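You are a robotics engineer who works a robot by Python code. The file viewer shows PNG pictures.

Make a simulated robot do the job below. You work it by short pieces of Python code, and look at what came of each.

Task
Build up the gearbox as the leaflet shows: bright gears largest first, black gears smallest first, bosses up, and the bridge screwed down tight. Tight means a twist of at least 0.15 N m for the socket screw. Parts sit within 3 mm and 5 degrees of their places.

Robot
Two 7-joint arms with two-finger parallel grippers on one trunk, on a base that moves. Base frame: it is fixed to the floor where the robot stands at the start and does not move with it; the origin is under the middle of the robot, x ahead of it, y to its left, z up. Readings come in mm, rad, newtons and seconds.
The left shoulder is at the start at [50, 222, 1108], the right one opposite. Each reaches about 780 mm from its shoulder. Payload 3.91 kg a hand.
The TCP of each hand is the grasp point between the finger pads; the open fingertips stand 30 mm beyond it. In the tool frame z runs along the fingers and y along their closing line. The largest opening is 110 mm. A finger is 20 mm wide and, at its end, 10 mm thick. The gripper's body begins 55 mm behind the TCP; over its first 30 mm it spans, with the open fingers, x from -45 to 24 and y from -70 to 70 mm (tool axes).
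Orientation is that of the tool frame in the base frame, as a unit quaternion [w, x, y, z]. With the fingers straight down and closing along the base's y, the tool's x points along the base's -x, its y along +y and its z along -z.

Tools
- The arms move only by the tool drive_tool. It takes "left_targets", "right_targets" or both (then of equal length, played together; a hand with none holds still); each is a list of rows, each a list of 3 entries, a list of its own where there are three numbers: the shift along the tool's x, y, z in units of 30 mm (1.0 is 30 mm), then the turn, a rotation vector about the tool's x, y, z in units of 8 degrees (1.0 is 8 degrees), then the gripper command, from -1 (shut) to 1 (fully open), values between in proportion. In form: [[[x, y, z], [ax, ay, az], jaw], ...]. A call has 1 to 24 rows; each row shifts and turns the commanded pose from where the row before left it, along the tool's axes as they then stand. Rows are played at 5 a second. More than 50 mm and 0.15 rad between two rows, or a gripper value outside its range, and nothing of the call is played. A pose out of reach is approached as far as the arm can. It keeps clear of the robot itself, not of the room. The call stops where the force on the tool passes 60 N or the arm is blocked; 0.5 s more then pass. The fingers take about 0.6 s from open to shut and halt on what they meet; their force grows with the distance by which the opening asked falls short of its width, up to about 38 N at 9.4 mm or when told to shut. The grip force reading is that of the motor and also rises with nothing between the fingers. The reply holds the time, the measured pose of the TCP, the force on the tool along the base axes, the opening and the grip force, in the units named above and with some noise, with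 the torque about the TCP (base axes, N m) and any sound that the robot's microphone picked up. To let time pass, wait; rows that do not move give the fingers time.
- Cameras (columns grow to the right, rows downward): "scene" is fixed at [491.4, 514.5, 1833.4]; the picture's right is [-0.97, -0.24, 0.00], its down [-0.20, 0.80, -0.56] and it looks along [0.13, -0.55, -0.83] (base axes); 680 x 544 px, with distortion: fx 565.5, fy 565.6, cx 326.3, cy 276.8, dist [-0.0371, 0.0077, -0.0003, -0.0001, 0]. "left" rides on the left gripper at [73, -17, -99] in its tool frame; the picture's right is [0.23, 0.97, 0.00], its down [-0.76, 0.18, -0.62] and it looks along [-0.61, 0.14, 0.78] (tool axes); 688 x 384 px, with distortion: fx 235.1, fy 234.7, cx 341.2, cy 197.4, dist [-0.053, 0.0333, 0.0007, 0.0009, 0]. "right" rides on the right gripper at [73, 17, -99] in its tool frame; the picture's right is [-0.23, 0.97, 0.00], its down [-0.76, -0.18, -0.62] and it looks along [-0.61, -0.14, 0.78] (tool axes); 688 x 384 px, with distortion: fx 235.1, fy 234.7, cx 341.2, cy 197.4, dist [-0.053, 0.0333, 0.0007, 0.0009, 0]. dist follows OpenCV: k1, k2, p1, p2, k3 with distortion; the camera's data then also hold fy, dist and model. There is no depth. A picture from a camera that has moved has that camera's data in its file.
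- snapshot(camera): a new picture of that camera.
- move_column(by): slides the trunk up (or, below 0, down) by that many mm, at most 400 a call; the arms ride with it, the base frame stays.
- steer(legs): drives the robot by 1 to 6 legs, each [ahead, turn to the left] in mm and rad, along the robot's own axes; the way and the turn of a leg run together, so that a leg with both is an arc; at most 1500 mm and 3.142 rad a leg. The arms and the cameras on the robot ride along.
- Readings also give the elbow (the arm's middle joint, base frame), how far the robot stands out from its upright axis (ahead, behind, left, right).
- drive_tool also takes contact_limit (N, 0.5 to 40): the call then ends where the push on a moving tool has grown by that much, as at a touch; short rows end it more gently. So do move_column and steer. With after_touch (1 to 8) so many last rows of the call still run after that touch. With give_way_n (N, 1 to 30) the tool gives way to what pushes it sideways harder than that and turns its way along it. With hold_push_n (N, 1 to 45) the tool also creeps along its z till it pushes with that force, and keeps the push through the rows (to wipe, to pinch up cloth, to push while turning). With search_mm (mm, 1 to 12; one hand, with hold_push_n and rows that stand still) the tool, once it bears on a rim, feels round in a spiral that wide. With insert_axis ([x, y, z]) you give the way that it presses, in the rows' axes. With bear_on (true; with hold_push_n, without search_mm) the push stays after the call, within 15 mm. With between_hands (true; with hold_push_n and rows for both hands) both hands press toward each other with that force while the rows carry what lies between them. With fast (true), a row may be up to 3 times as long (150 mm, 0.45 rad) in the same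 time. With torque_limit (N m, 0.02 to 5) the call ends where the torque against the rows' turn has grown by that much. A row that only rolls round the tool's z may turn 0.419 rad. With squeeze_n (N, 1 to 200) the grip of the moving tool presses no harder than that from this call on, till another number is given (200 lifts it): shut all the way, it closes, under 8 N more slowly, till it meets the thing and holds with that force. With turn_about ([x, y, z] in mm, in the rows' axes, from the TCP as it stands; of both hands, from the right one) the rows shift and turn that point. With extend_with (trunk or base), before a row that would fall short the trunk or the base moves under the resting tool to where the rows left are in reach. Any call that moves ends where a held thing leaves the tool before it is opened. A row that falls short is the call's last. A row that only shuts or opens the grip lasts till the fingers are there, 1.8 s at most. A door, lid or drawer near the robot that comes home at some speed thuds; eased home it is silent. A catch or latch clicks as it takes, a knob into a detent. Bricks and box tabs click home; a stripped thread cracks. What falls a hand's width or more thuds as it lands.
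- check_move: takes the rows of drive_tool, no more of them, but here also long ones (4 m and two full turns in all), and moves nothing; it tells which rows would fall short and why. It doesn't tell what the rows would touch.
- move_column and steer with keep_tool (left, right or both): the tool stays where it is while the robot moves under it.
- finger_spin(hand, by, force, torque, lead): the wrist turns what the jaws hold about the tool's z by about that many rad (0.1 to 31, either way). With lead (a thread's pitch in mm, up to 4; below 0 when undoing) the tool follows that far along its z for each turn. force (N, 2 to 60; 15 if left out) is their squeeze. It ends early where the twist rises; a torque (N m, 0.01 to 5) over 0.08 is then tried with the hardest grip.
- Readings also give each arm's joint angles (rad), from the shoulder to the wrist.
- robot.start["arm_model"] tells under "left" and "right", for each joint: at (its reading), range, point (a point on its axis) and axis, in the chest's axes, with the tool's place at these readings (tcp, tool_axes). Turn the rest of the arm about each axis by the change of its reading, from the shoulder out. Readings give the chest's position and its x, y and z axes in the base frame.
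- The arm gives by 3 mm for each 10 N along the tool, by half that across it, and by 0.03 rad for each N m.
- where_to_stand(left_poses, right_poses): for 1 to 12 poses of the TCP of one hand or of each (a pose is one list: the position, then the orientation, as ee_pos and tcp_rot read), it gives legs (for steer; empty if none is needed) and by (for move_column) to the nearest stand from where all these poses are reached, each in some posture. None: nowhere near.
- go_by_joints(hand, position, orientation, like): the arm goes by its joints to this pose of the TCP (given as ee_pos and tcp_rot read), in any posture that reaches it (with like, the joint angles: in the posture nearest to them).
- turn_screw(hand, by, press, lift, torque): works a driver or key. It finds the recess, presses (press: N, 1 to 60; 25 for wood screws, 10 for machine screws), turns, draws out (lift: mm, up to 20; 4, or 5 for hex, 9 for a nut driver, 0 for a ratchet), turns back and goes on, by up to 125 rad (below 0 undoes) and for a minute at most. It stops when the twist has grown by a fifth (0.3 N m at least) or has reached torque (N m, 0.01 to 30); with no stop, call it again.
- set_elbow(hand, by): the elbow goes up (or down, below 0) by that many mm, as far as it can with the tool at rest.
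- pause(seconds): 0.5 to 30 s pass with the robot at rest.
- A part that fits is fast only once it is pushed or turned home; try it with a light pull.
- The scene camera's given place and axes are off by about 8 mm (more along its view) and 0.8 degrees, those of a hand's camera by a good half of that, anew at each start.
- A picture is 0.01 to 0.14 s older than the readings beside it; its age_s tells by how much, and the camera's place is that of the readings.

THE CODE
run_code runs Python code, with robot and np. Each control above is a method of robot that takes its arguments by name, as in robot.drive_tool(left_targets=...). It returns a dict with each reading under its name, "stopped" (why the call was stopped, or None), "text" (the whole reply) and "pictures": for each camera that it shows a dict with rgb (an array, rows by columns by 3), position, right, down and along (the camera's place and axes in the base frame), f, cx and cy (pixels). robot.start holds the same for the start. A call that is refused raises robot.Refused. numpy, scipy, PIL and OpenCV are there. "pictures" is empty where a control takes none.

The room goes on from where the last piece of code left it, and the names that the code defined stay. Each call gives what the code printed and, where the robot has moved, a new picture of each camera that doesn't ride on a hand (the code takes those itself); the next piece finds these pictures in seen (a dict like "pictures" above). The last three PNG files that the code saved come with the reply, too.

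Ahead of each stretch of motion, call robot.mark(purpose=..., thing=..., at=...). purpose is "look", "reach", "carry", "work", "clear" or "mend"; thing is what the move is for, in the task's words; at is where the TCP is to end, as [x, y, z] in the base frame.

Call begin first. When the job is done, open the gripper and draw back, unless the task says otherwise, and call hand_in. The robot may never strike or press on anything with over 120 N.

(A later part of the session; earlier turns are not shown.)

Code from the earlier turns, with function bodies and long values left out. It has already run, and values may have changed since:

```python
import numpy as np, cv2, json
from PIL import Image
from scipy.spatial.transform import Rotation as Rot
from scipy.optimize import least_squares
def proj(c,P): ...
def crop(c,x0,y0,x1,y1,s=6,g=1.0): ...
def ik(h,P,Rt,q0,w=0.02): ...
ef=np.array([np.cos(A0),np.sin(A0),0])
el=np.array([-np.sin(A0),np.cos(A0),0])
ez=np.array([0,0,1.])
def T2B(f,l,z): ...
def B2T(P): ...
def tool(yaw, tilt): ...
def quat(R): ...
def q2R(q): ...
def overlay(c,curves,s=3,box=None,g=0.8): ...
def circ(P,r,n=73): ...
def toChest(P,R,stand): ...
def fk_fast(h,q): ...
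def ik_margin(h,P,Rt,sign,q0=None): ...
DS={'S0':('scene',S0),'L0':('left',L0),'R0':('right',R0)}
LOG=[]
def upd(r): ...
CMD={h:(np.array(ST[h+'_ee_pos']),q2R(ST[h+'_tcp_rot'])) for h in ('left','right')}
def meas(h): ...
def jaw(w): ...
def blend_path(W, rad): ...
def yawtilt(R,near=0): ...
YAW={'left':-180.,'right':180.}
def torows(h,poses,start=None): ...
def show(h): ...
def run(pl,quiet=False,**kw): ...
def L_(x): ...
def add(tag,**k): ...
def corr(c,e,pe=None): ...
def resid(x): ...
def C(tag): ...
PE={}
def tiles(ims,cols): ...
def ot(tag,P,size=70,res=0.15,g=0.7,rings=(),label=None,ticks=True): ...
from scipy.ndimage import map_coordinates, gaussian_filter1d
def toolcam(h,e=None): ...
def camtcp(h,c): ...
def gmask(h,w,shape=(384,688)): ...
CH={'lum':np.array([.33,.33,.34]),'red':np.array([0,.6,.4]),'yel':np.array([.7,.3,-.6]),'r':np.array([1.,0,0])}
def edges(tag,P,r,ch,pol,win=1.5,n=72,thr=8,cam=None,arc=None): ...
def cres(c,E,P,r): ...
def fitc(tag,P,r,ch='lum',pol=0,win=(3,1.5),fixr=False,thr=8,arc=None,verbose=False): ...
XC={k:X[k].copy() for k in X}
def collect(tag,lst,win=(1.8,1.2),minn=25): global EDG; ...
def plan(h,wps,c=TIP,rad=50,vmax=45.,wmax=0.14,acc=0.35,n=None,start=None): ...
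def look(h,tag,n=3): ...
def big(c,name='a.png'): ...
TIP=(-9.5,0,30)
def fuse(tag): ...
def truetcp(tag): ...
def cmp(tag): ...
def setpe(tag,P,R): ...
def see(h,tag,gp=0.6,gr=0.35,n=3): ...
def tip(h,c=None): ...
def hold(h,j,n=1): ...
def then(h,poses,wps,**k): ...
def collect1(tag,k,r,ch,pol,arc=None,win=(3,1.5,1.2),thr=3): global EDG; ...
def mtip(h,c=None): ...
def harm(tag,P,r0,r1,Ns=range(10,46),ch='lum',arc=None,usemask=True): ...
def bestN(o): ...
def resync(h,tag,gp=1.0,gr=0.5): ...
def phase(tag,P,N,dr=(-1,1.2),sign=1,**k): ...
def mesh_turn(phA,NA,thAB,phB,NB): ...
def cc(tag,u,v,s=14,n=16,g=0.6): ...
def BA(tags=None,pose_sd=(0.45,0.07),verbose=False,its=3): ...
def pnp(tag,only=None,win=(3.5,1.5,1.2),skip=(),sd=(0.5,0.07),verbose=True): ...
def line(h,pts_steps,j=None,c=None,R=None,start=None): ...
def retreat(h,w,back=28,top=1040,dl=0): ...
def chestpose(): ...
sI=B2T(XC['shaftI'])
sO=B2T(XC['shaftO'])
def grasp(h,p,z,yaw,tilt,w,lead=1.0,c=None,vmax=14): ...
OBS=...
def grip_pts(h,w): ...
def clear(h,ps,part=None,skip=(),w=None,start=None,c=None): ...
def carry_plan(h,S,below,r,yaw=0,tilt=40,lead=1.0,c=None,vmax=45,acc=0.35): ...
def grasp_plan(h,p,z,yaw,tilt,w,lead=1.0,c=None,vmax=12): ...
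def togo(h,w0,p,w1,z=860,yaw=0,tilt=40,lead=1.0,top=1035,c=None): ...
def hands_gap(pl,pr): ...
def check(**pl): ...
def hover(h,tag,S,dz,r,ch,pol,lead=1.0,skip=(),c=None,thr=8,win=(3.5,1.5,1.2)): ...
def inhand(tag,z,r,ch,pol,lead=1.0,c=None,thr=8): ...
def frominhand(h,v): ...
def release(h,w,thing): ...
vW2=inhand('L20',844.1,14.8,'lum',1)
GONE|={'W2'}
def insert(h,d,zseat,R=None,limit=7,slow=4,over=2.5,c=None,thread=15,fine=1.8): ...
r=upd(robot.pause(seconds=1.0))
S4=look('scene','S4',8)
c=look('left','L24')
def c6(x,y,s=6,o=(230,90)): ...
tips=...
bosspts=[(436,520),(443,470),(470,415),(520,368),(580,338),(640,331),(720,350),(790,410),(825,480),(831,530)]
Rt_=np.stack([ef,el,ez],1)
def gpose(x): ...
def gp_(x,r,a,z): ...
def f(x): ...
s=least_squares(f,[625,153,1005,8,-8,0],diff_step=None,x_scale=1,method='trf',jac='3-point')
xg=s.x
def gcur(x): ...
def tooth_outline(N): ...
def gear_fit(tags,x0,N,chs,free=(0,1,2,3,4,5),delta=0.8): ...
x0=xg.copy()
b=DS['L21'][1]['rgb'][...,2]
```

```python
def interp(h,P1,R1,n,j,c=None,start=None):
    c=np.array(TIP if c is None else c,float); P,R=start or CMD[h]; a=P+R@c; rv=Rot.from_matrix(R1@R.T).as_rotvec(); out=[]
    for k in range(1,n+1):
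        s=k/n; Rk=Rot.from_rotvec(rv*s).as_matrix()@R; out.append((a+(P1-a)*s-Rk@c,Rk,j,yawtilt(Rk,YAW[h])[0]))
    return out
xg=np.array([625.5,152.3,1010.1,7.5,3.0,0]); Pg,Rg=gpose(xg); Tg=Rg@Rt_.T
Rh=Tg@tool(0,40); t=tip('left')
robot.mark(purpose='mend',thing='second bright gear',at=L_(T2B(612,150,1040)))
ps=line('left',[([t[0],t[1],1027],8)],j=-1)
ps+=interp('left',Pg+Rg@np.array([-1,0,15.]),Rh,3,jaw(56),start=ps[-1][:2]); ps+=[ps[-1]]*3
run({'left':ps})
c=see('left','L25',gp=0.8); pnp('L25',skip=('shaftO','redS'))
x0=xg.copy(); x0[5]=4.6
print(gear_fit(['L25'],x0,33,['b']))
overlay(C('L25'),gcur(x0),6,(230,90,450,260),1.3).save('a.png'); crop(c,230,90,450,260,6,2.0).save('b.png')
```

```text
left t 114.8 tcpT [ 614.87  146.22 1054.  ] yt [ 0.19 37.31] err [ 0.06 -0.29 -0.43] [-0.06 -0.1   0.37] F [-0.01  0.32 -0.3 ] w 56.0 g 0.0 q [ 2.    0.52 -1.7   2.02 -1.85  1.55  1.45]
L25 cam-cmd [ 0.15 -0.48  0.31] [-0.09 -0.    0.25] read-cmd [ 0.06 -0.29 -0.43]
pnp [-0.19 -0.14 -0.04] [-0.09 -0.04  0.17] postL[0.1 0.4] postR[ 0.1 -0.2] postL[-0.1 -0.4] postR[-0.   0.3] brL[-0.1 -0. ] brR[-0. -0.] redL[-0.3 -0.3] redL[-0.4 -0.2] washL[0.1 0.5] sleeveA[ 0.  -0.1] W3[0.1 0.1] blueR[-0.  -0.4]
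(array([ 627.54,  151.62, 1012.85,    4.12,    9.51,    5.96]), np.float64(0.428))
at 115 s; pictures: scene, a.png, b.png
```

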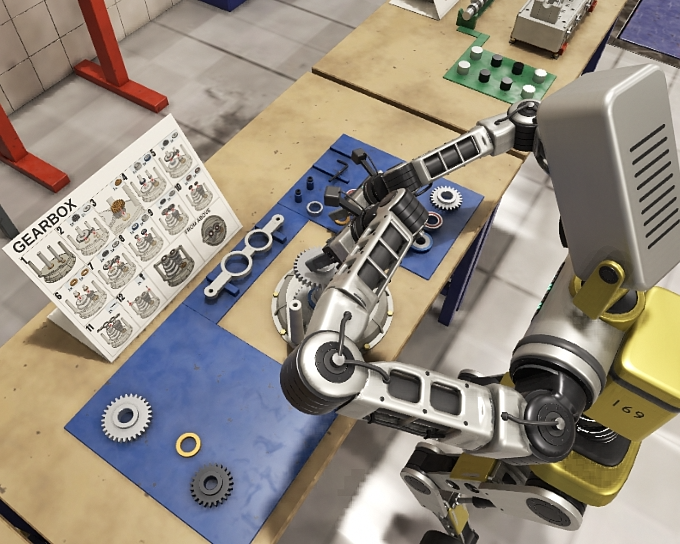

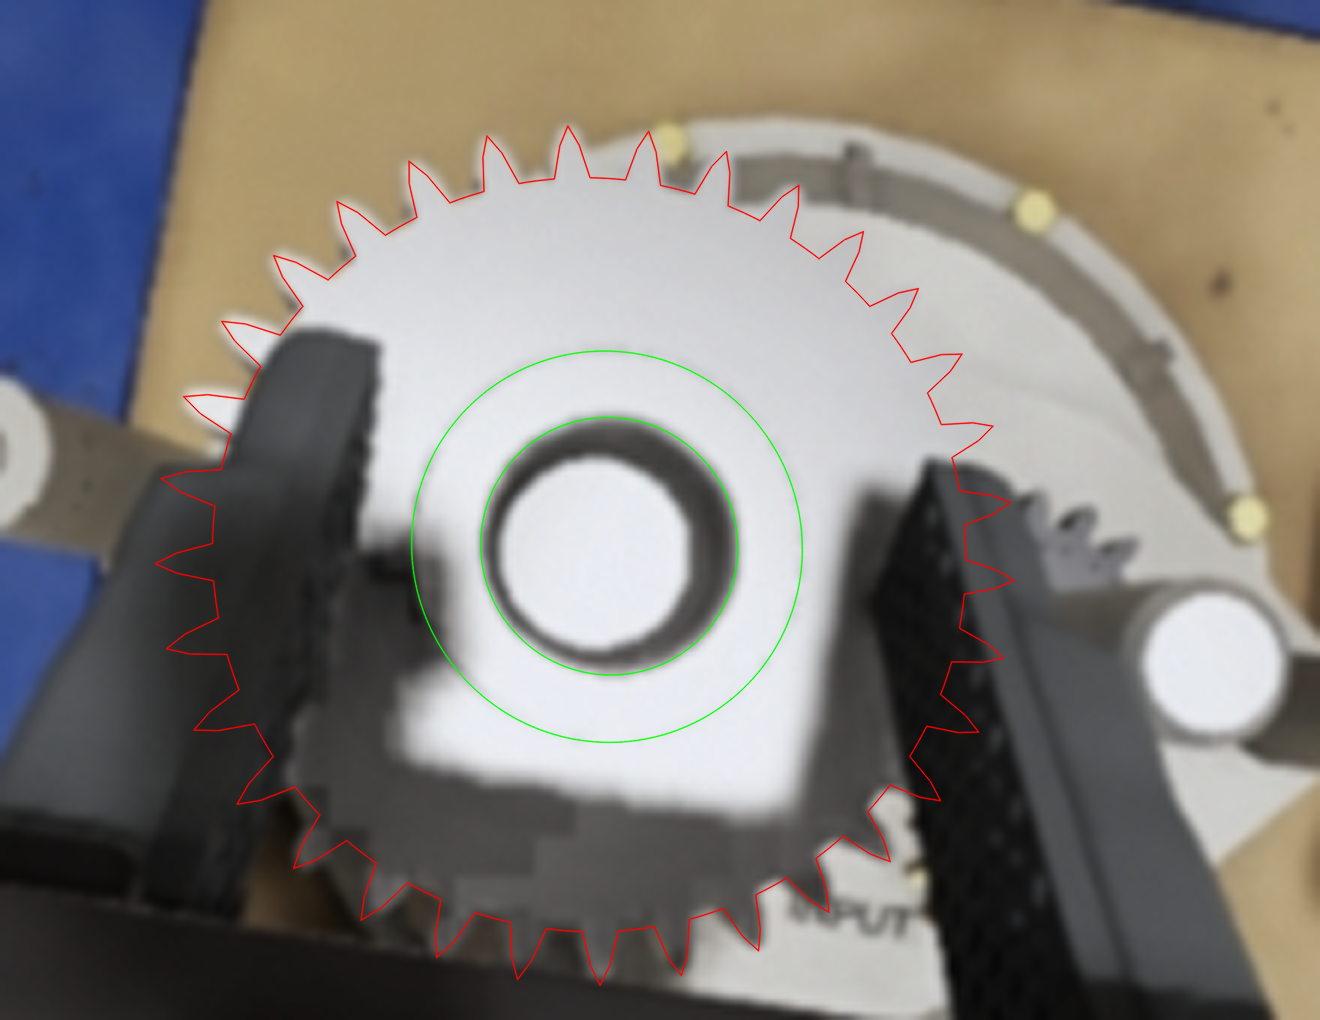

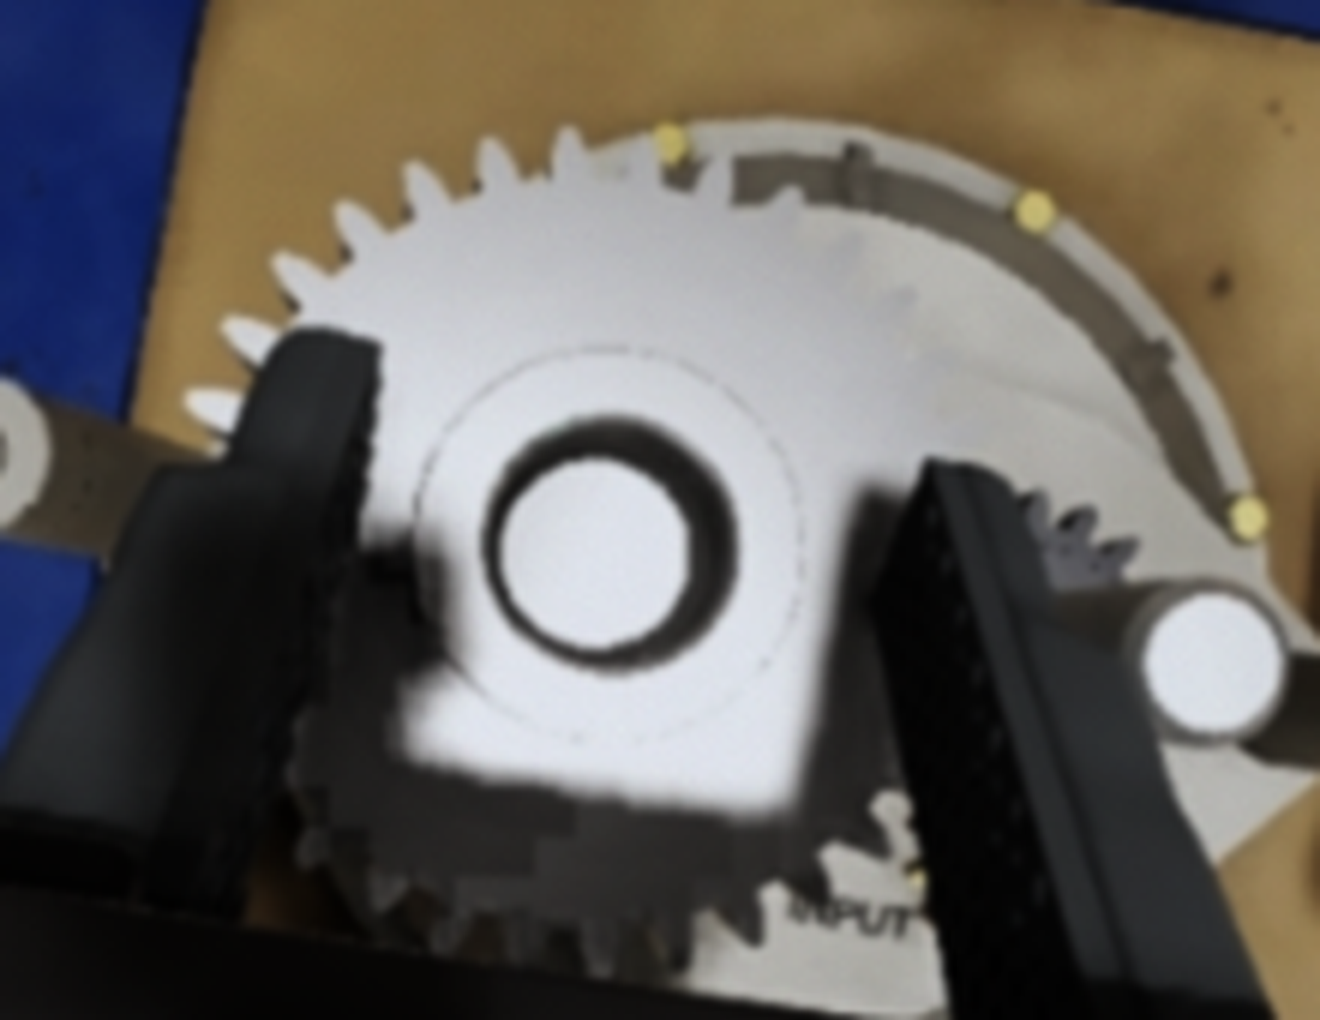

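```python
tips25={0:(570,126),1:(488,138),2:(410,162),3:(338,201),4:(273,253),5:(221,320),6:(186,399),-2:(724,155),-3:(798,187),-4:(860,233),-5:(915,288),-15:(760,946)}
boss25=[(416,510),(440,440),(500,378),(560,354),(620,348),(690,366),(760,420),(797,495),(802,560),(765,666),(580,739),(480,695)]
def f2(x):
    o=[f(x)]; c=C('L25')
    o.append((proj(c,gp_(x,52.5,np.array(list(tips25))*2*np.pi/33,0))-np.array([c6(*v) for v in tips25.values()])).ravel()/0.4)
    B=proj(c,gp_(x,22.8,np.linspace(0,2*np.pi,1500),7.5)); o.append([np.linalg.norm(B-c6(*v),axis=1).min()/0.4 for v in boss25])
    return np.concatenate(o)
s=least_squares(f2,[625.5,152.3,1010,7,3,15.5],jac='3-point'); xg=s.x; print(xg,np.sqrt(np.diag(np.linalg.inv(s.jac.T@s.jac))),np.abs(s.fun).max())
```

```text
[ 625.71  152.32 1010.07    7.26    3.68   15.59] [0.07 0.06 0.25 0.31 0.31 0.08] 2.1865827511131717
at 115 s; pictures: none, as the robot has not moved
```

```python
Pg,Rg=gpose(np.r_[xg[:5],0]); Tg=Rg@Rt_.T; Rh=Tg@tool(0,40)
ps=interp('left',Pg+Rg@np.array([-1,0,4.]),Rh,2,jaw(56))
ps+=interp('left',Pg+Rg@np.array([-1,0,1.0]),Rh,2,jaw(56),start=ps[-1][:2]); ps+=[ps[-1]]*2+[ps[-1][:2]+(-1.,ps[-1][3])]
ps+=[ps[-1]]*2
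r=run({'left':ps}); print(r.get('left_mean force'),r['left_torque'],mtip('left'),r['chest axes'])
c=look('left','L26'); fuse('L26'); crop(c,230,90,450,260,6,1.5).save('a.png')
```

```text
left t 116.9 tcpT [ 615.02  149.04 1041.1 ] yt [-0.35 36.67] err [0.36 0.57 0.41] [-0.   -0.15 -0.13] F [0.44 0.26 0.8 ] w 45.5 g 38.2 q [ 1.98  0.54 -1.71  2.04 -1.88  1.53  1.46]
[-0.12, -0.31, -0.11] [-0.08, -0.01, 0.03] [ 625.22  152.73 1011.56] [[0.9393, -0.3431, 0.0], [0.3431, 0.9393, 0.0], [0.0, 0.0, 1.0]]
L26 cam-cmd [-0.52  0.15 -0.25] [ 0.03 -0.2  -0.27] read-cmd [0.36 0.57 0.41]
at 117 s; pictures: scene, a.png
```

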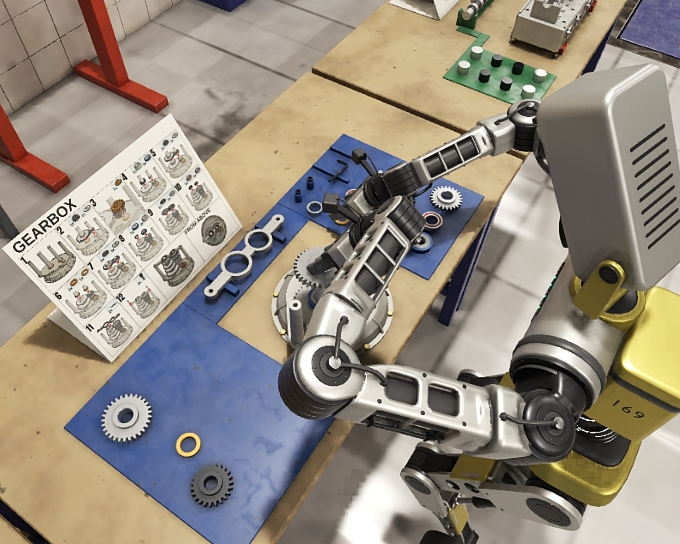

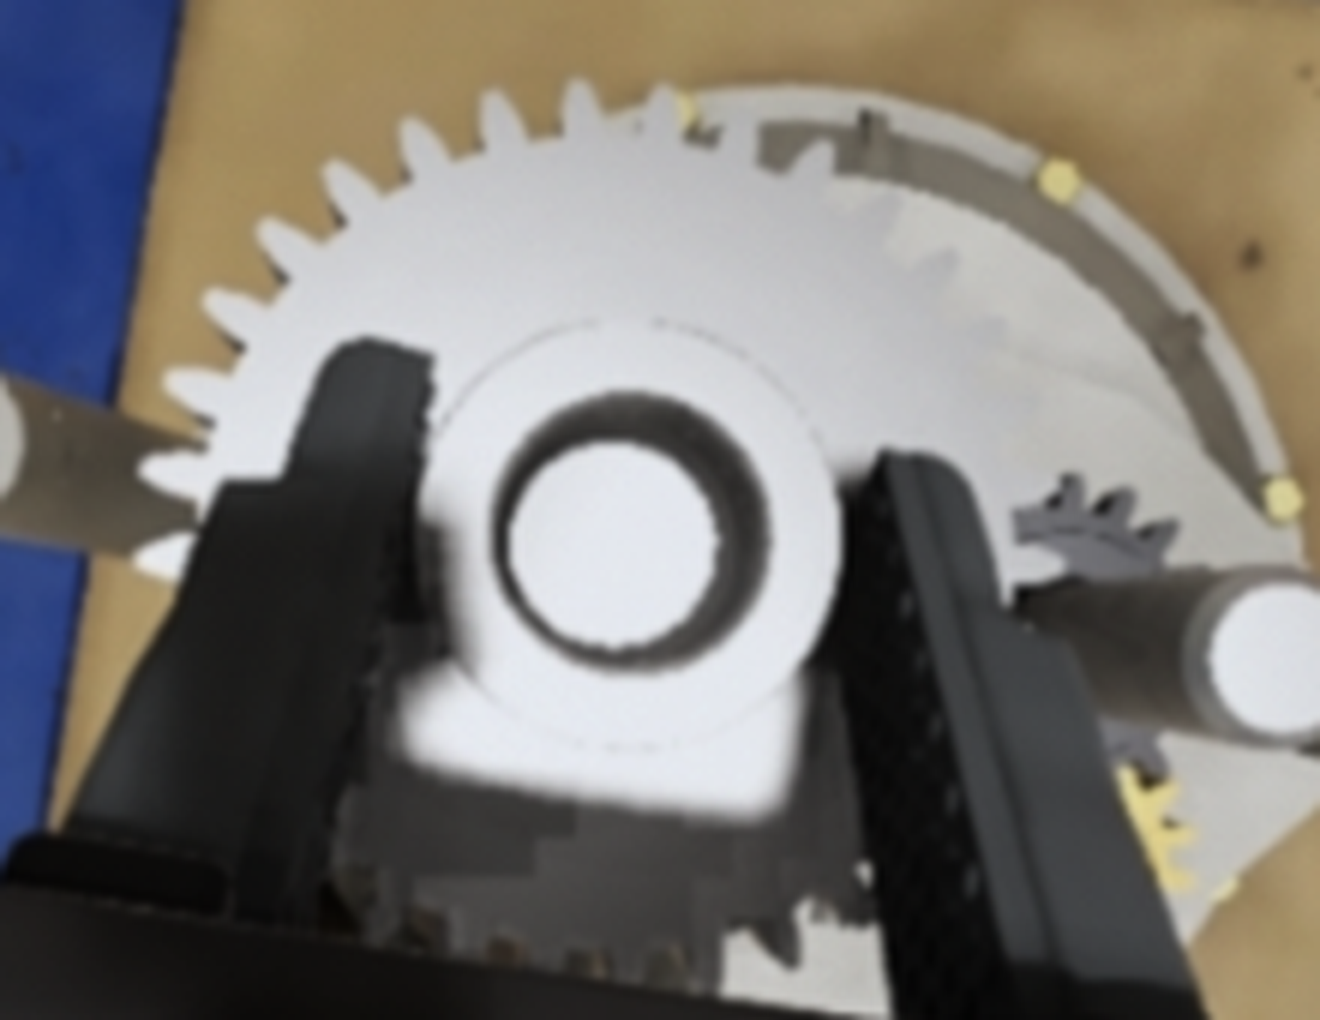

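```python
ps=interp('left',T2B(sO[0]-1.0,sO[1]-0.2,1011.2),tool(0,40),6,-1); ps+=[ps[-1]]*3
r=run({'left':ps}); print(r.get('left_mean force'),r['left_torque'],mtip('left'),r['chest axes'])
c=see('left','L27',gp=0.5); crop(c,230,90,450,260,6,1.5).save('a.png')
pnp('L27',skip=('shaftO','redS')); t=tip('left'); print(t)
f_=fitc('L27',T2B(t[0]+1,t[1],t[2]+6.2),14.9,'lum',1); print(B2T(f_[0]),f_[1:]); print(phase('L27',f_[0]-[0,0,7.2],33,arc=(0,60),ch='b'),phase('L27',f_[0]-[0,0,7.2],33,arc=(-40,20),ch='b'))
```

```text
left t 118.8 tcpT [ 612.28  154.21 1039.4 ] yt [-0.19 39.91] err [ 0.23  1.11 -0.89] [ 0.1   0.09 -0.19] F [-2.02 -0.31 -0.1 ] w 45.5 g 38.1 q [ 1.95  0.63 -1.7   2.13 -1.96  1.45  1.53]
[-1.52, 0.5, -0.48] [0.04, 0.14, -0.04] [ 624.24  154.22 1010.29] [[0.9393, -0.3432, -0.0003], [0.3432, 0.9393, 0.0], [0.0003, -0.0001, 1.0]]
L27 cam-cmd [ 0.13  0.18 -2.84] [ 0.27  0.08 -0.22] read-cmd [ 0.23  1.11 -0.89]
pnp [ 0.48  0.27 -0.55] [ 0.04  0.03 -0.13] postL[0.1 0.4] postR[ 0.  -0.1] postL[-0.1 -0.4] postR[0.  0.7] shaftI[ 0.2 -0.4] brR[ 0.3 -0.1] redL[-0.2 -0.5] redL[-0.2 -0.4] washR[ 0.2 -0.1] washL[0.1 0. ] sleeveA[ 0.3 -0.3] blueR[-0.3 -0.4]
[ 624.46  153.73 1009.69]
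[ 625.66  153.55 1015.89] (np.float64(14.922717900240018), 72, np.float64(0.10848313069030385))
(np.float64(5.176846288655893), np.float64(43.593555156678356)) (np.float64(4.97551843106747), np.float64(36.47159139376237))
at 119 s; pictures: scene, a.png
```

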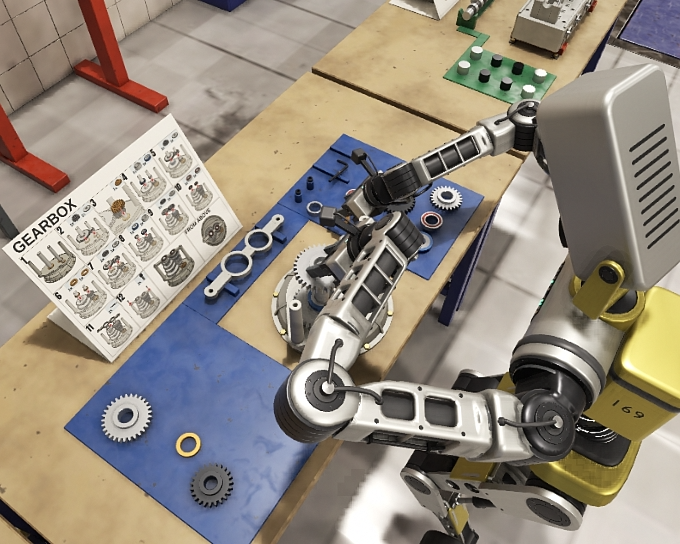

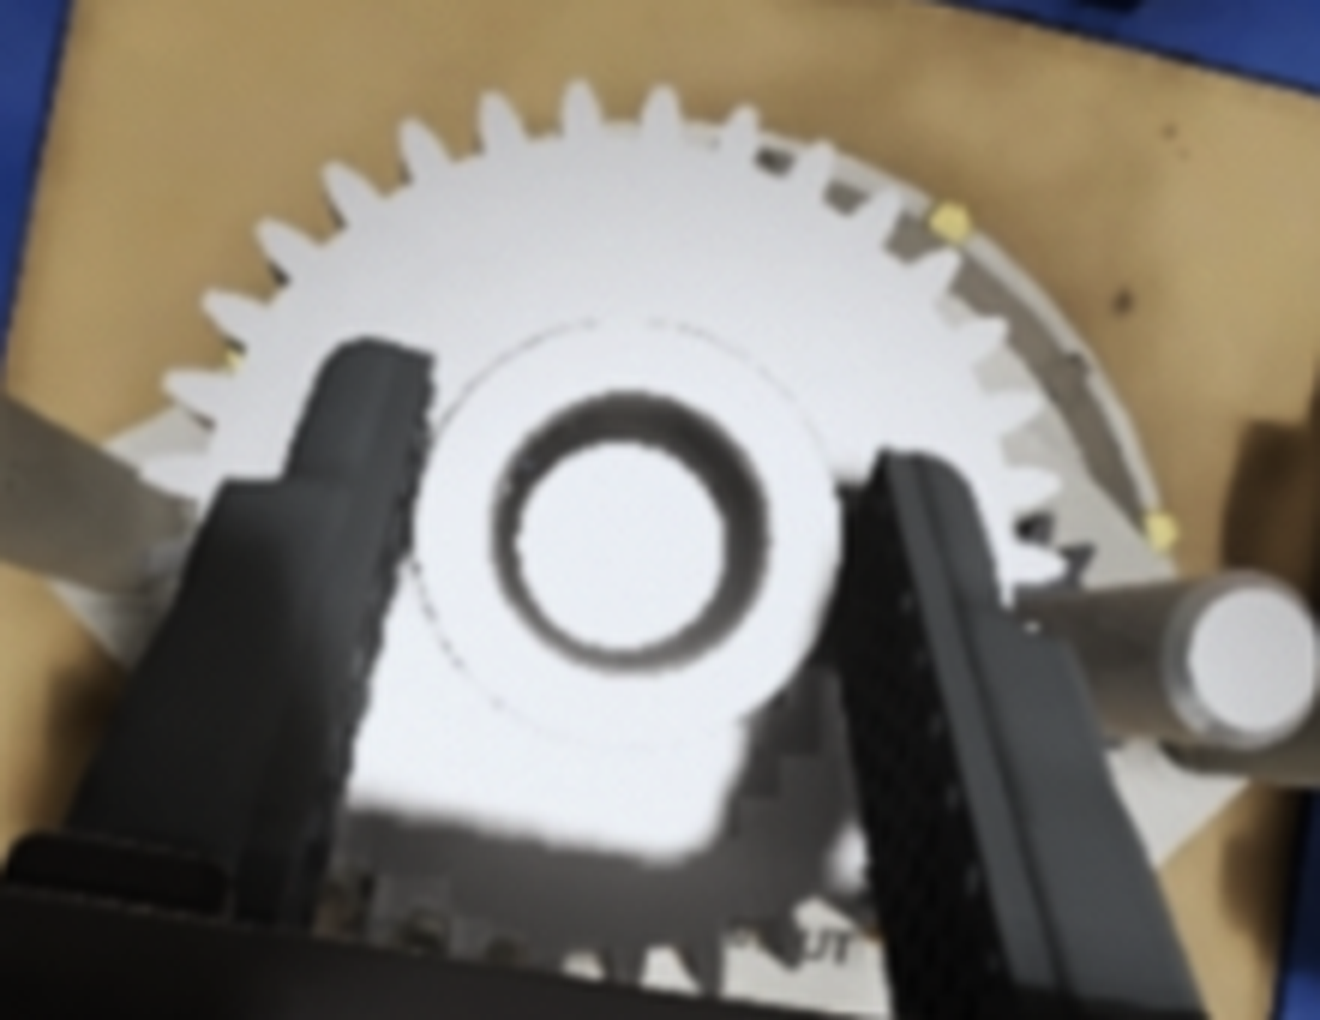

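```python
t=tip('left')
ps=interp('left',T2B(t[0]-0.6,t[1]-0.2,t[2]+3),tool(3.9,40),4,-1); ps+=[ps[-1]]*3
r=run({'left':ps}); print(r.get('left_mean force'),r['left_torque'],mtip('left'),r['chest axes'])
c=see('left','L28',gp=0.5); crop(c,230,90,450,260,6,1.5).save('a.png')
pnp('L28',skip=('shaftO','redS')); t=tip('left'); print(t)
f_=fitc('L28',T2B(t[0]+1,t[1],t[2]+6.2),14.9,'lum',1); print(B2T(f_[0]),f_[1:]); print(phase('L28',f_[0]-[0,0,7.2],33,arc=(0,60),ch='b'),phase('L28',f_[0]-[0,0,7.2],33,arc=(-40,20),ch='b'))
```

```text
left t 120.3 tcpT [ 611.85  152.78 1042.3 ] yt [ 3.77 40.08] err [-0.04  0.07  0.52] [-0.19 -0.1  -0.13] F [ 0.85 -0.01 -6.3 ] w 45.4 g 38.1 q [ 1.95  0.6  -1.69  2.11 -1.95  1.5   1.6 ]
[-0.33, -0.18, -5.45] [0.01, 0.08, 0.0] [ 623.88  153.47 1013.23] [[0.9393, -0.3431, -0.0005], [0.3431, 0.9393, -0.0001], [0.0005, -0.0001, 1.0]]
L28 cam-cmd [ 0.96  0.44 -0.17] [-0.21 -0.04 -0.15] read-cmd [-0.04  0.07  0.52]
pnp [-0.1   0.5   0.36] [-0.2   0.08 -0.09] postL[0.2 0.3] postR[ 0.1 -0.3] postL[-0.1 -0.4] postR[0.  0.4] brR[-0.   0.1] redL[-0.4 -0.2] redL[-0.3 -0.2] washR[0.  0.3] washL[0.1 0.3] sleeveA[ 0.1 -0.2] W4[-0.2 -0.5]
[ 623.96  153.52 1013.2 ]
[ 625.13  153.44 1019.4 ] (np.float64(14.918867184270185), 72, np.float64(0.11148219927648756))
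(np.float64(-1.6912473328769488), np.float64(40.0272242818509)) (np.float64(-1.8358856564672907), np.float64(36.59129084834714))
at 120 s; pictures: scene, a.png
```

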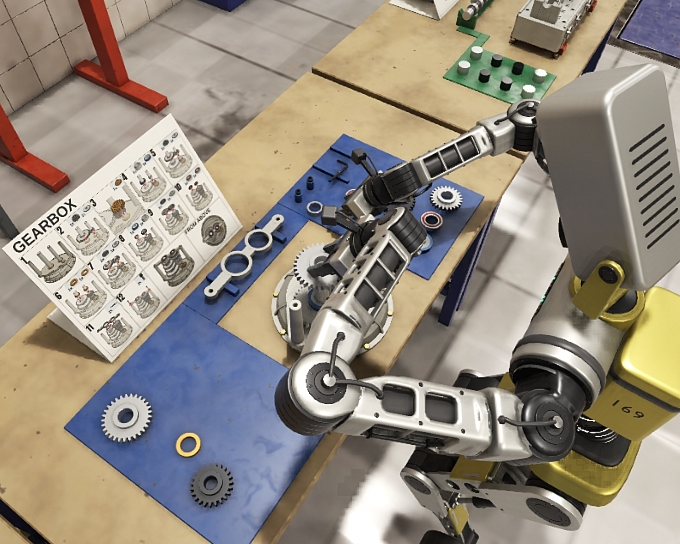

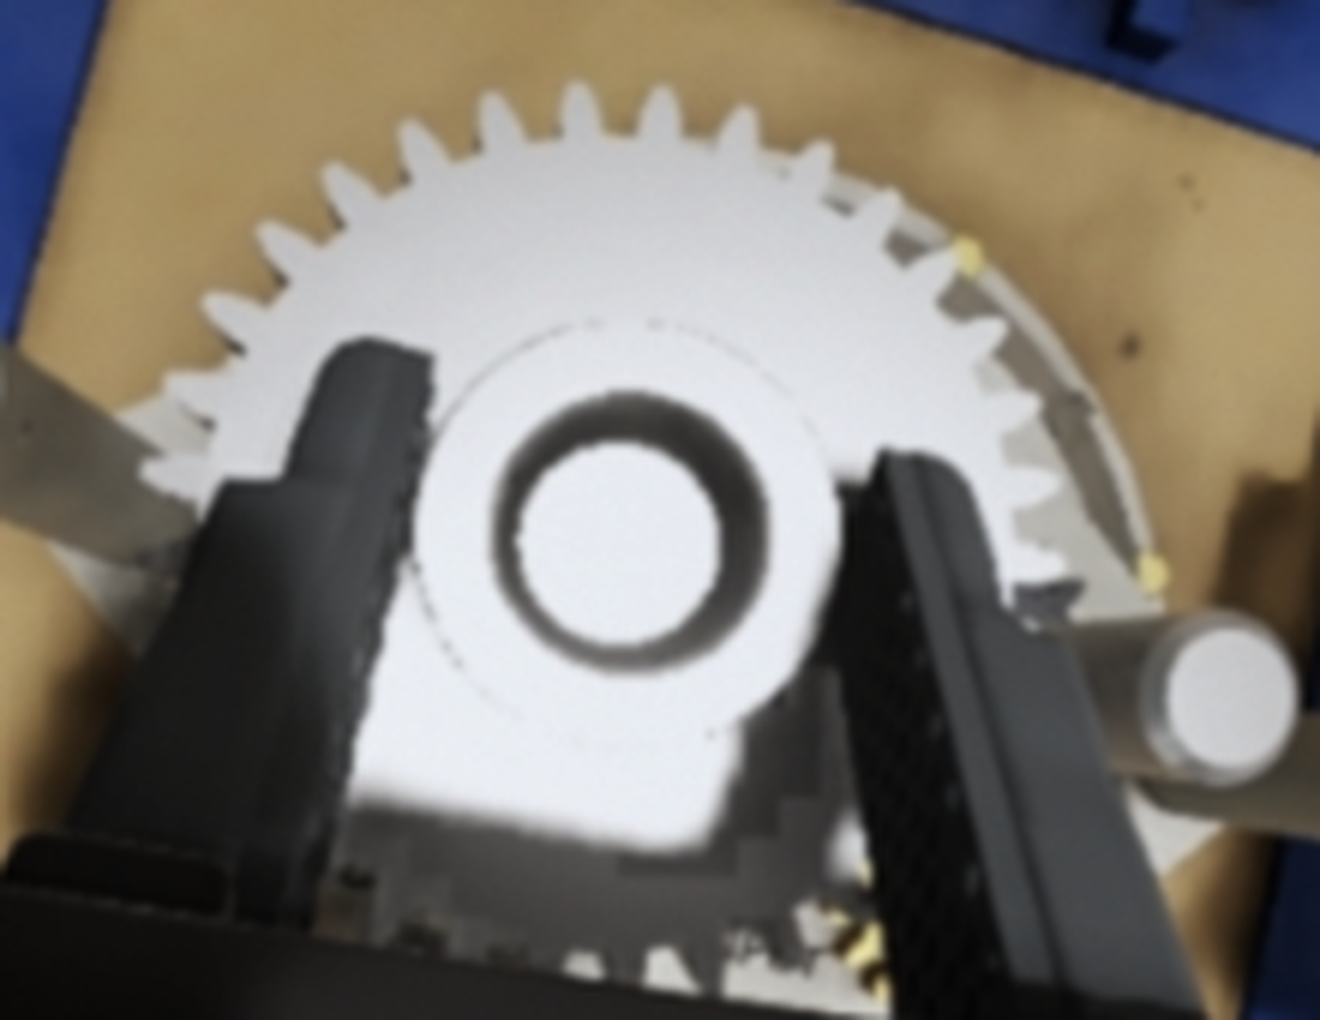

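```python
robot.mark(purpose='carry',thing='second bright gear',at=L_(T2B(sO[0]-13,sO[1],950)))
t=tip('left'); x,y=t[0]-0.05,t[1]-0.15
ps=line('left',[([x,y,t[2]-12],1.75),([x,y,936],13),([x,y,917.8],2.0)]); print(len(ps))
r=run({'left':ps},contact_limit=5); print(mtip('left'),r['left_torque'])
c=look('left','L29'); fuse('L29'); crop(c,150,20,540,290,4).save('a.png')
```

```text
23
left t 126.6 tcpT [611.96 154.52 948.9 ] yt [ 3.63 40.45] err [0.03 1.8  2.01] [ 0.1  -0.45 -0.14] F [ 1.58 -2.3  -1.4 ] w 45.4 g 38.0 q [ 1.77  0.58 -1.85  2.15 -2.23  1.42  1.75]
[624.17 155.18 919.91] [0.03, -0.05, 0.0]
L29 cam-cmd [-1.05  0.95  2.43] [ 0.14 -0.26 -0.08] read-cmd [0.03 1.8  2.01]
at 127 s; pictures: scene, a.png
```

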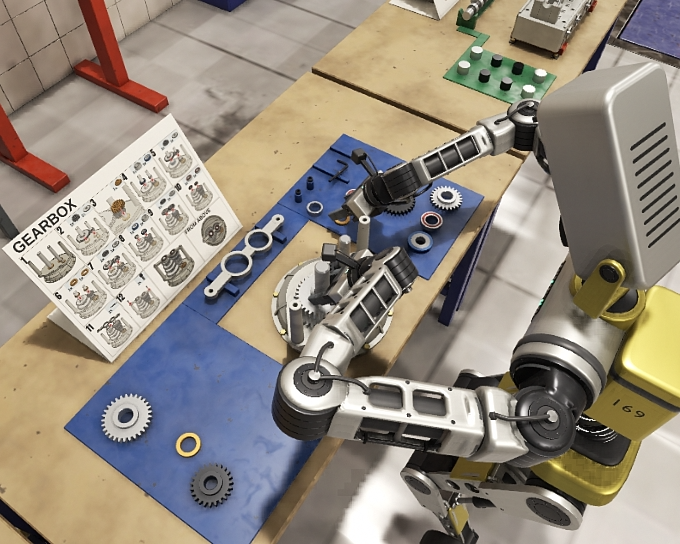

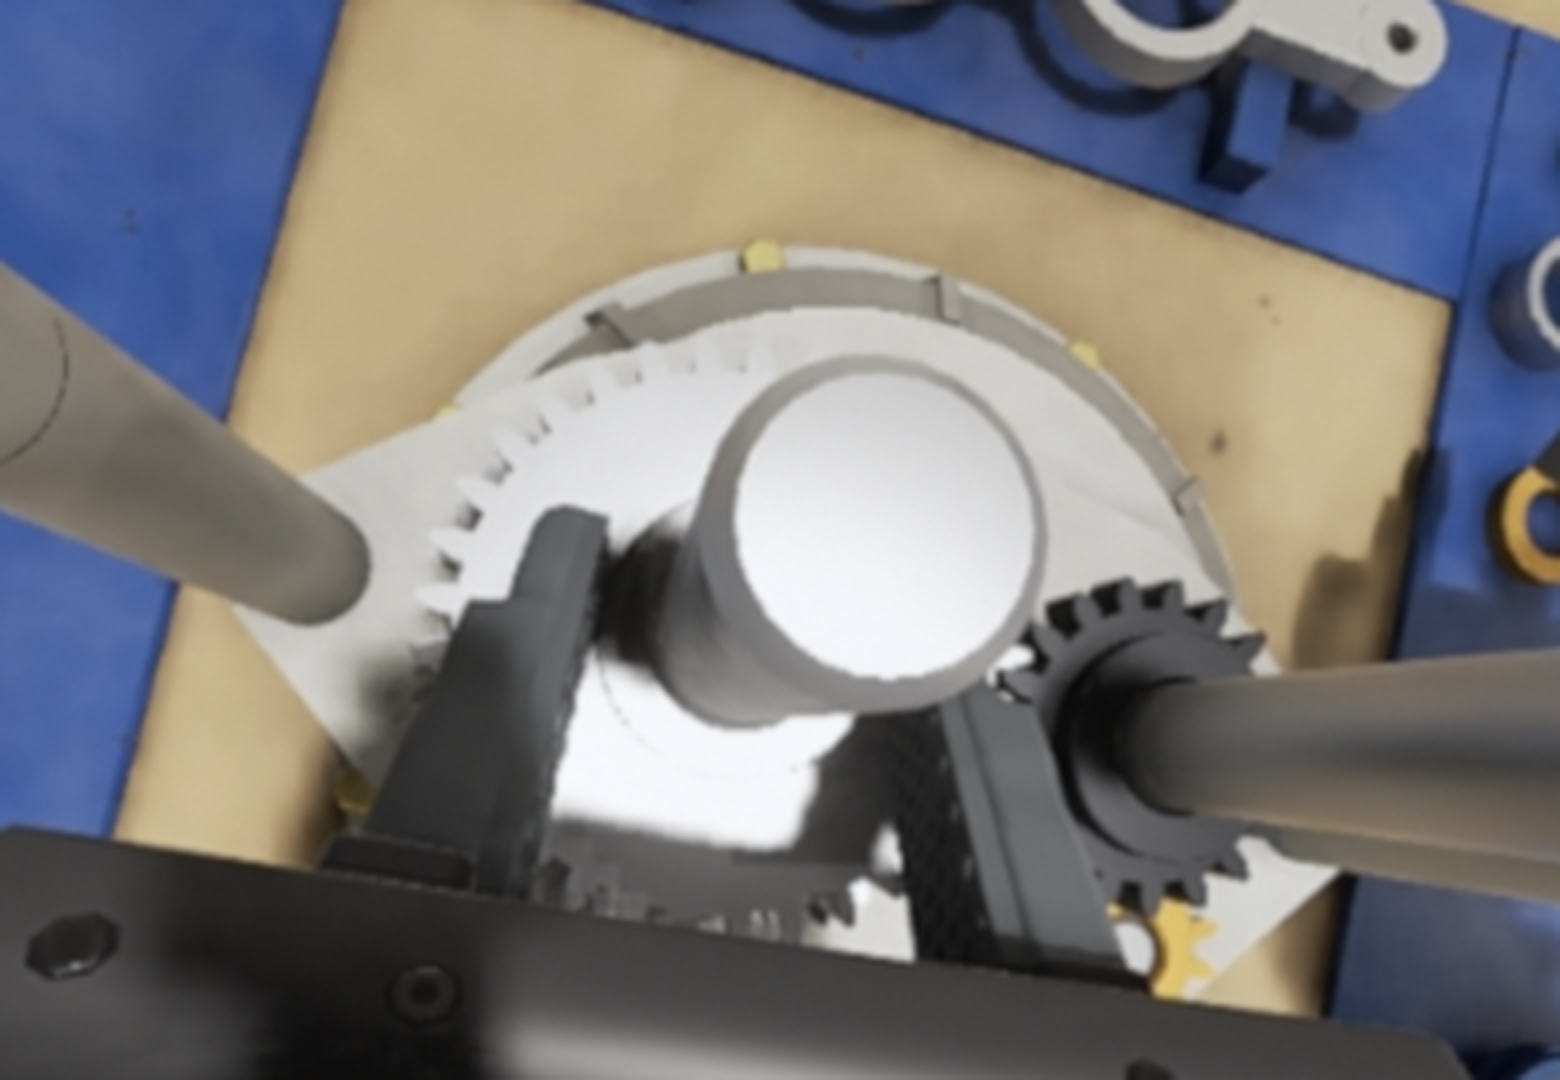

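```python
def insert(h,d,zseat,R=None,limit=5,slow=4,over=2.5,c=None,thread=15,fine=1.8):
    t=tip(h,c); x,y=t[0]+d[0],t[1]+d[1]
    zs=zseat+slow; z1=max(t[2]-thread,zs)
    seg=[([x,y,t[2]-1.5],9),([x,y,t[2]-2.5],9),([x,y,z1],2.1)]
    if z1>zs+0.1: seg.append(([x,y,zs],15))
    seg.append(([x,y,zseat-over],fine))
    ps=line(h,seg,R=R,c=c); assert len(ps)<=24,len(ps)
    ps+=[ps[-1]]*min(2,24-len(ps))
    r=run({h:ps},contact_limit=limit)
    print('tip',mtip(h,c),'wanted',round(zseat,1),'meanF',r.get(h+'_mean force'),'tq',r[h+'_torque']); return r
def settle(ps,n=2): return ps+[ps[-1]]*n
OBS['W2']=[625.1,153.3,52.5,920]
c2=see('right','R17',gp=0.5); pnp('R17',skip=('washR',))
f_=fitc('R17',XC['washR'],19.1,'yel',-1); pw=B2T(f_[0]); print(pw,f_[1:],tip('right'))
release('left',60,'second bright gear')
pl=togo('left',60,B2T(XC['washL']),60,z=855,lead=0.5); pr=grasp_plan('right',pw,825.9,0,40,54,lead=0.5)
clear('left',pl); assert check(left=pl,right=pr)
robot.mark(purpose='reach',thing='brass washers',at=L_(pr[-1][0]))
run({'left':pl,'right':pr})
c=see('left','L30',gp=0.8); c2=see('right','R18',gp=0.5); print(tip('right'),mtip('right'))
vwR=inhand('R18',831.4,19.1,'yel',-1); GONE|={'washR'}
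tiles([crop(c,200,60,480,290,3),crop(c2,200,60,480,290,3)],2).save('a.png')
```

```text
R17 cam-cmd [-0.75 -1.17  0.6 ] [-0.06 -0.07  0.02] read-cmd [1.41 1.07 0.18]
pnp [-0.14  0.28  0.59] [ 0.   -0.06  0.03] brR[-0.  -0.1] redS[ 0.1 -0. ] redS[-0.   0.1] sleeveA[ 0. -0.]
[738.93 -94.5  831.49] (np.float64(18.937831860441452), 72, np.float64(0.09600843546604174)) [738.56 -93.57 856.37]
left 15 rows; clearance [('W2', 1.5, 0), ('B2', 6.8, 0), ('shaftO', 11.7, 3), ('blueL', 13.5, 0)]
every row is in reach
left t 130.8 tcpT [659.09 512.42 885.9 ] yt [ 0.34 40.32] err [-1.54  1.57  1.81] [ 0.23 -0.32  0.34] F [0.34 0.23 0.3 ] w 60.0 g 0.0 q [ 1.59  1.44 -1.85  1.72 -1.93  0.65  0.48]
right t 130.8 tcpT [725.15 -94.48 855.3 ] yt [ 0.21 40.27] err [-1.27  0.02  0.31] [-0.11 -0.27  0.21] F [-0.15  0.69  0.4 ] w 36.7 g 38.2 q [ 1.4   0.65 -1.7   1.69 -2.44  1.09  1.31]
L30 cam-cmd [-0.58  0.28  1.41] [ 0.22 -0.19  0.31] read-cmd [-1.54  1.57  1.81]
R18 cam-cmd [-0.27 -0.42 -0.67] [-0.1  -0.1   0.11] read-cmd [-1.27  0.02  0.31]
[738.08 -94.61 825.83] [737.29 -94.49 826.27]
in hand [ 1.23 -0.2   5.57] [18.93 44.    0.19]
at 131 s; pictures: scene, a.png
```

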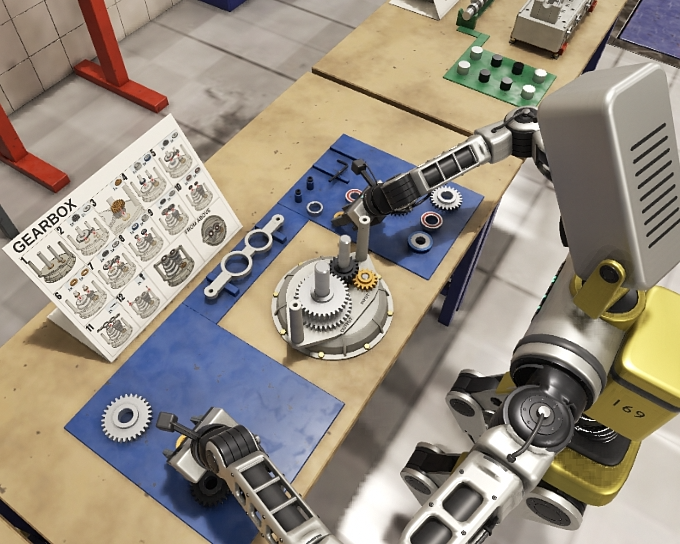

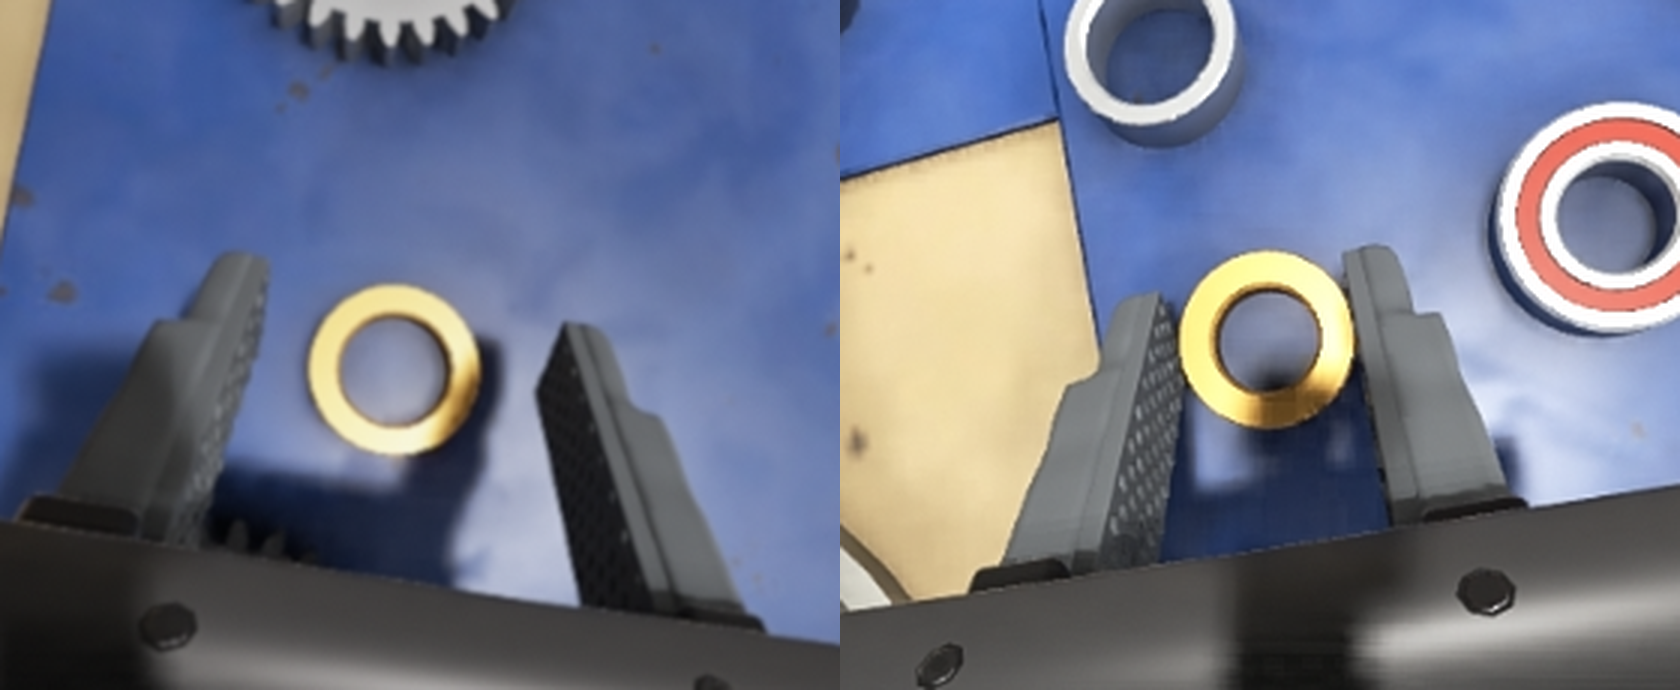

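```python
resync('left','L30',0.5,0.5)
f_=fitc('L30',XC['washL'],22.1,'yel',-1); pw=B2T(f_[0]); print(pw,f_[1:],tip('left'))
pl=grasp_plan('left',pw,825.9,0,40,60,lead=0.5); pr=settle(carry_plan('right',sI,1.6,19,lead=1.2))
clear('right',pr,(19,-1.6),w=37); assert check(left=pl,right=pr)
robot.mark(purpose='carry',thing='small brass washer',at=L_(T2B(sI[0]-13,sI[1],958)))
run({'left':pl,'right':pr})
c=see('left','L31',gp=0.5); print(tip('left'),mtip('left')); vwL=inhand('L31',831.7,22.1,'yel',-1); GONE|={'washL'}
d,G=hover('right','R19',sI,5.5,19,'yel',-1); print(frominhand('right',vwR))
tiles([crop(c,200,60,480,290,3),crop(DS['R19'][1],200,60,480,290,3)],2).save('a.png')
```

```text
[672.98 510.41 832.03] (np.float64(21.91567203829792), 72, np.float64(0.09707305600694224)) [671.77 511.81 856.49]
right 14 rows; clearance [('part-shaftI', 7.0, 11), ('shaftI', 8.3, 11), ('postR', 29.2, 3), ('shaftO', 33.1, 11)]
every row is in reach
STOPPED: stopped in row 8 (right hand): the held thing left the tool; the commanded pose is now the measured one
left t 132.6 tcpT [662.24 509.32 856.8 ] yt [-0.08 40.02] err [0. 0. 0.] [0. 0. 0.] F [0.6  0.11 0.8 ] w 41.7 g 38.2 q [ 1.51  1.4  -1.88  1.68 -1.98  0.56  0.54]
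right t 132.6 tcpT [ 714.25  -76.53 1051.  ] yt [ 0.1  40.16] err [0. 0. 0.] [0. 0. 0.] F [-0.09 -0.35  0.7 ] w 0.0 g 28.1 q [ 1.72  0.63 -1.49  1.76 -2.06  1.41  1.14]
L31 cam-cmd [-0.25  0.55  0.13] [-0.07  0.06  0.07] read-cmd [0. 0. 0.]
[674.19 509.47 827.75] [674.26 509.34 827.72]
in hand [ 0.41 -0.26  3.95] [22.1  47.    0.11]
R19 cam-cmd [-2.08 -1.08  0.14] [0.05 0.09 0.07] read-cmd [0. 0. 0.]
pnp [ 0.36 -0.1  -0.4 ] [ 0.03 -0.08  0.02] postL[-0.  0.] brL[ 0.  -0.4] brR[0.1 0.1] redS[-0.1 -0.1] sleeveA[-0.   0.1] W3[ 0.2 -0.5]
Traceback (most recent call last):
  File "code75", line 9, in <module>
    d,G=hover('right','R19',sI,5.5,19,'yel',-1); print(frominhand('right',vwR))
        ~~~~~^^^^^^^^^^^^^^^^^^^^^^^^^^^^^^^^^^
  File "code55", line 11, in hover
    f=fitc(tag,T2B(t[0]+lead,t[1],t[2]+dz),r,ch,pol,win=win,thr=thr); g=B2T(f[0])
                                                                            ~^^^
TypeError: 'NoneType' object is not subscriptable
at 133 s; pictures: scene
```

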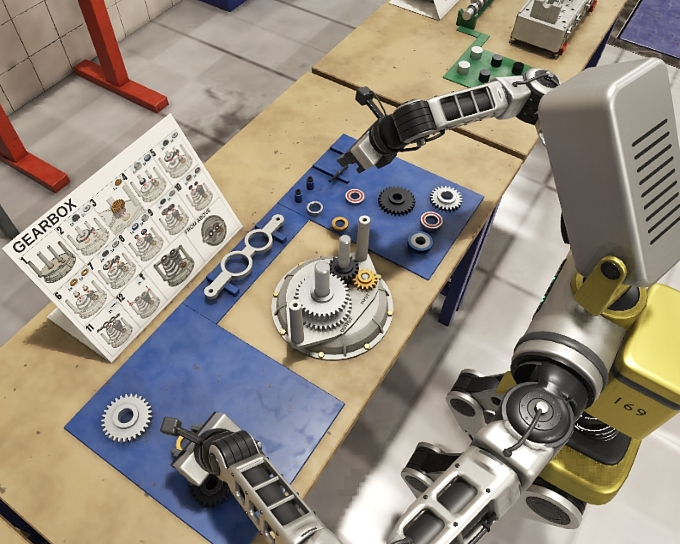

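```python
print(LOG[-1]['text'][-500:])
robot.mark(purpose='mend',thing='small brass washer',at=L_(meas('right')[0]))
r=upd(robot.pause(seconds=1.0)); print(r['text'][-400:]); print(r['left_mean force'],mtip('left'),mtip('right'),r['left_gripper_width'])
c=look('left','L32'); fuse('L32'); c2=see('right','R20',gp=0.7)
big(c2); tiles([crop(c,260,120,420,240,5),crop(DS['R18'][1],260,120,420,240,5)],2).save('b.png')
```

```text
ft joints allow a turn about the tool's z of: [3.665, -2.443]
right joints allow a turn about the tool's z of: [2.443, -4.189]
trunk travel left (down, up): [-359.0, 123.0]
robot x, y, heading: [169.2, 1.1, -0.353]
stands out: [586.0, 293.0, 568.0, 444.0]
chest position: [165.9, -0.8, 1115.8]
chest axes: [[0.9392, -0.3434, -0.0004], [0.3434, 0.9392, 0.0007], [0.0002, -0.0007, 1.0]]
heard: thud
stopped in row 8 (right hand): the held thing left the tool; the commanded pose is now the measured one
right_gripper_width: 0.0
right_grip_force: 27.7
right_joint angles: [1.714, 0.634, -1.492, 1.758, -2.061, 1.407, 1.143]
right_elbow: [314.5, -463.3, 1154.4]
trunk travel left (down, up): [-359.0, 123.0]
robot x, y, heading: [169.2, 1.3, -0.353]
stands out: [586.0, 293.0, 569.0, 444.0]
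chest position: [166.0, -1.4, 1115.6]
chest axes: [[0.9393, -0.3431, 0.0], [0.3431, 0.9393, 0.0], [0.0, 0.0, 1.0]]
[-0.06, 0.09, -0.09] [672.92 512.19 827.7 ] [ 726.82  -75.96 1021.57] 41.7
L32 cam-cmd [-0.43  1.04 -0.69] [0.2  0.11 0.12] read-cmd [-1.24  2.58 -0.03]
R20 cam-cmd [ 0.73 -0.38 -0.13] [-0.03 -0.01 -0.08] read-cmd [ 0.77  0.99 -0.08]
at 134 s; pictures: scene, a.png, b.png
```

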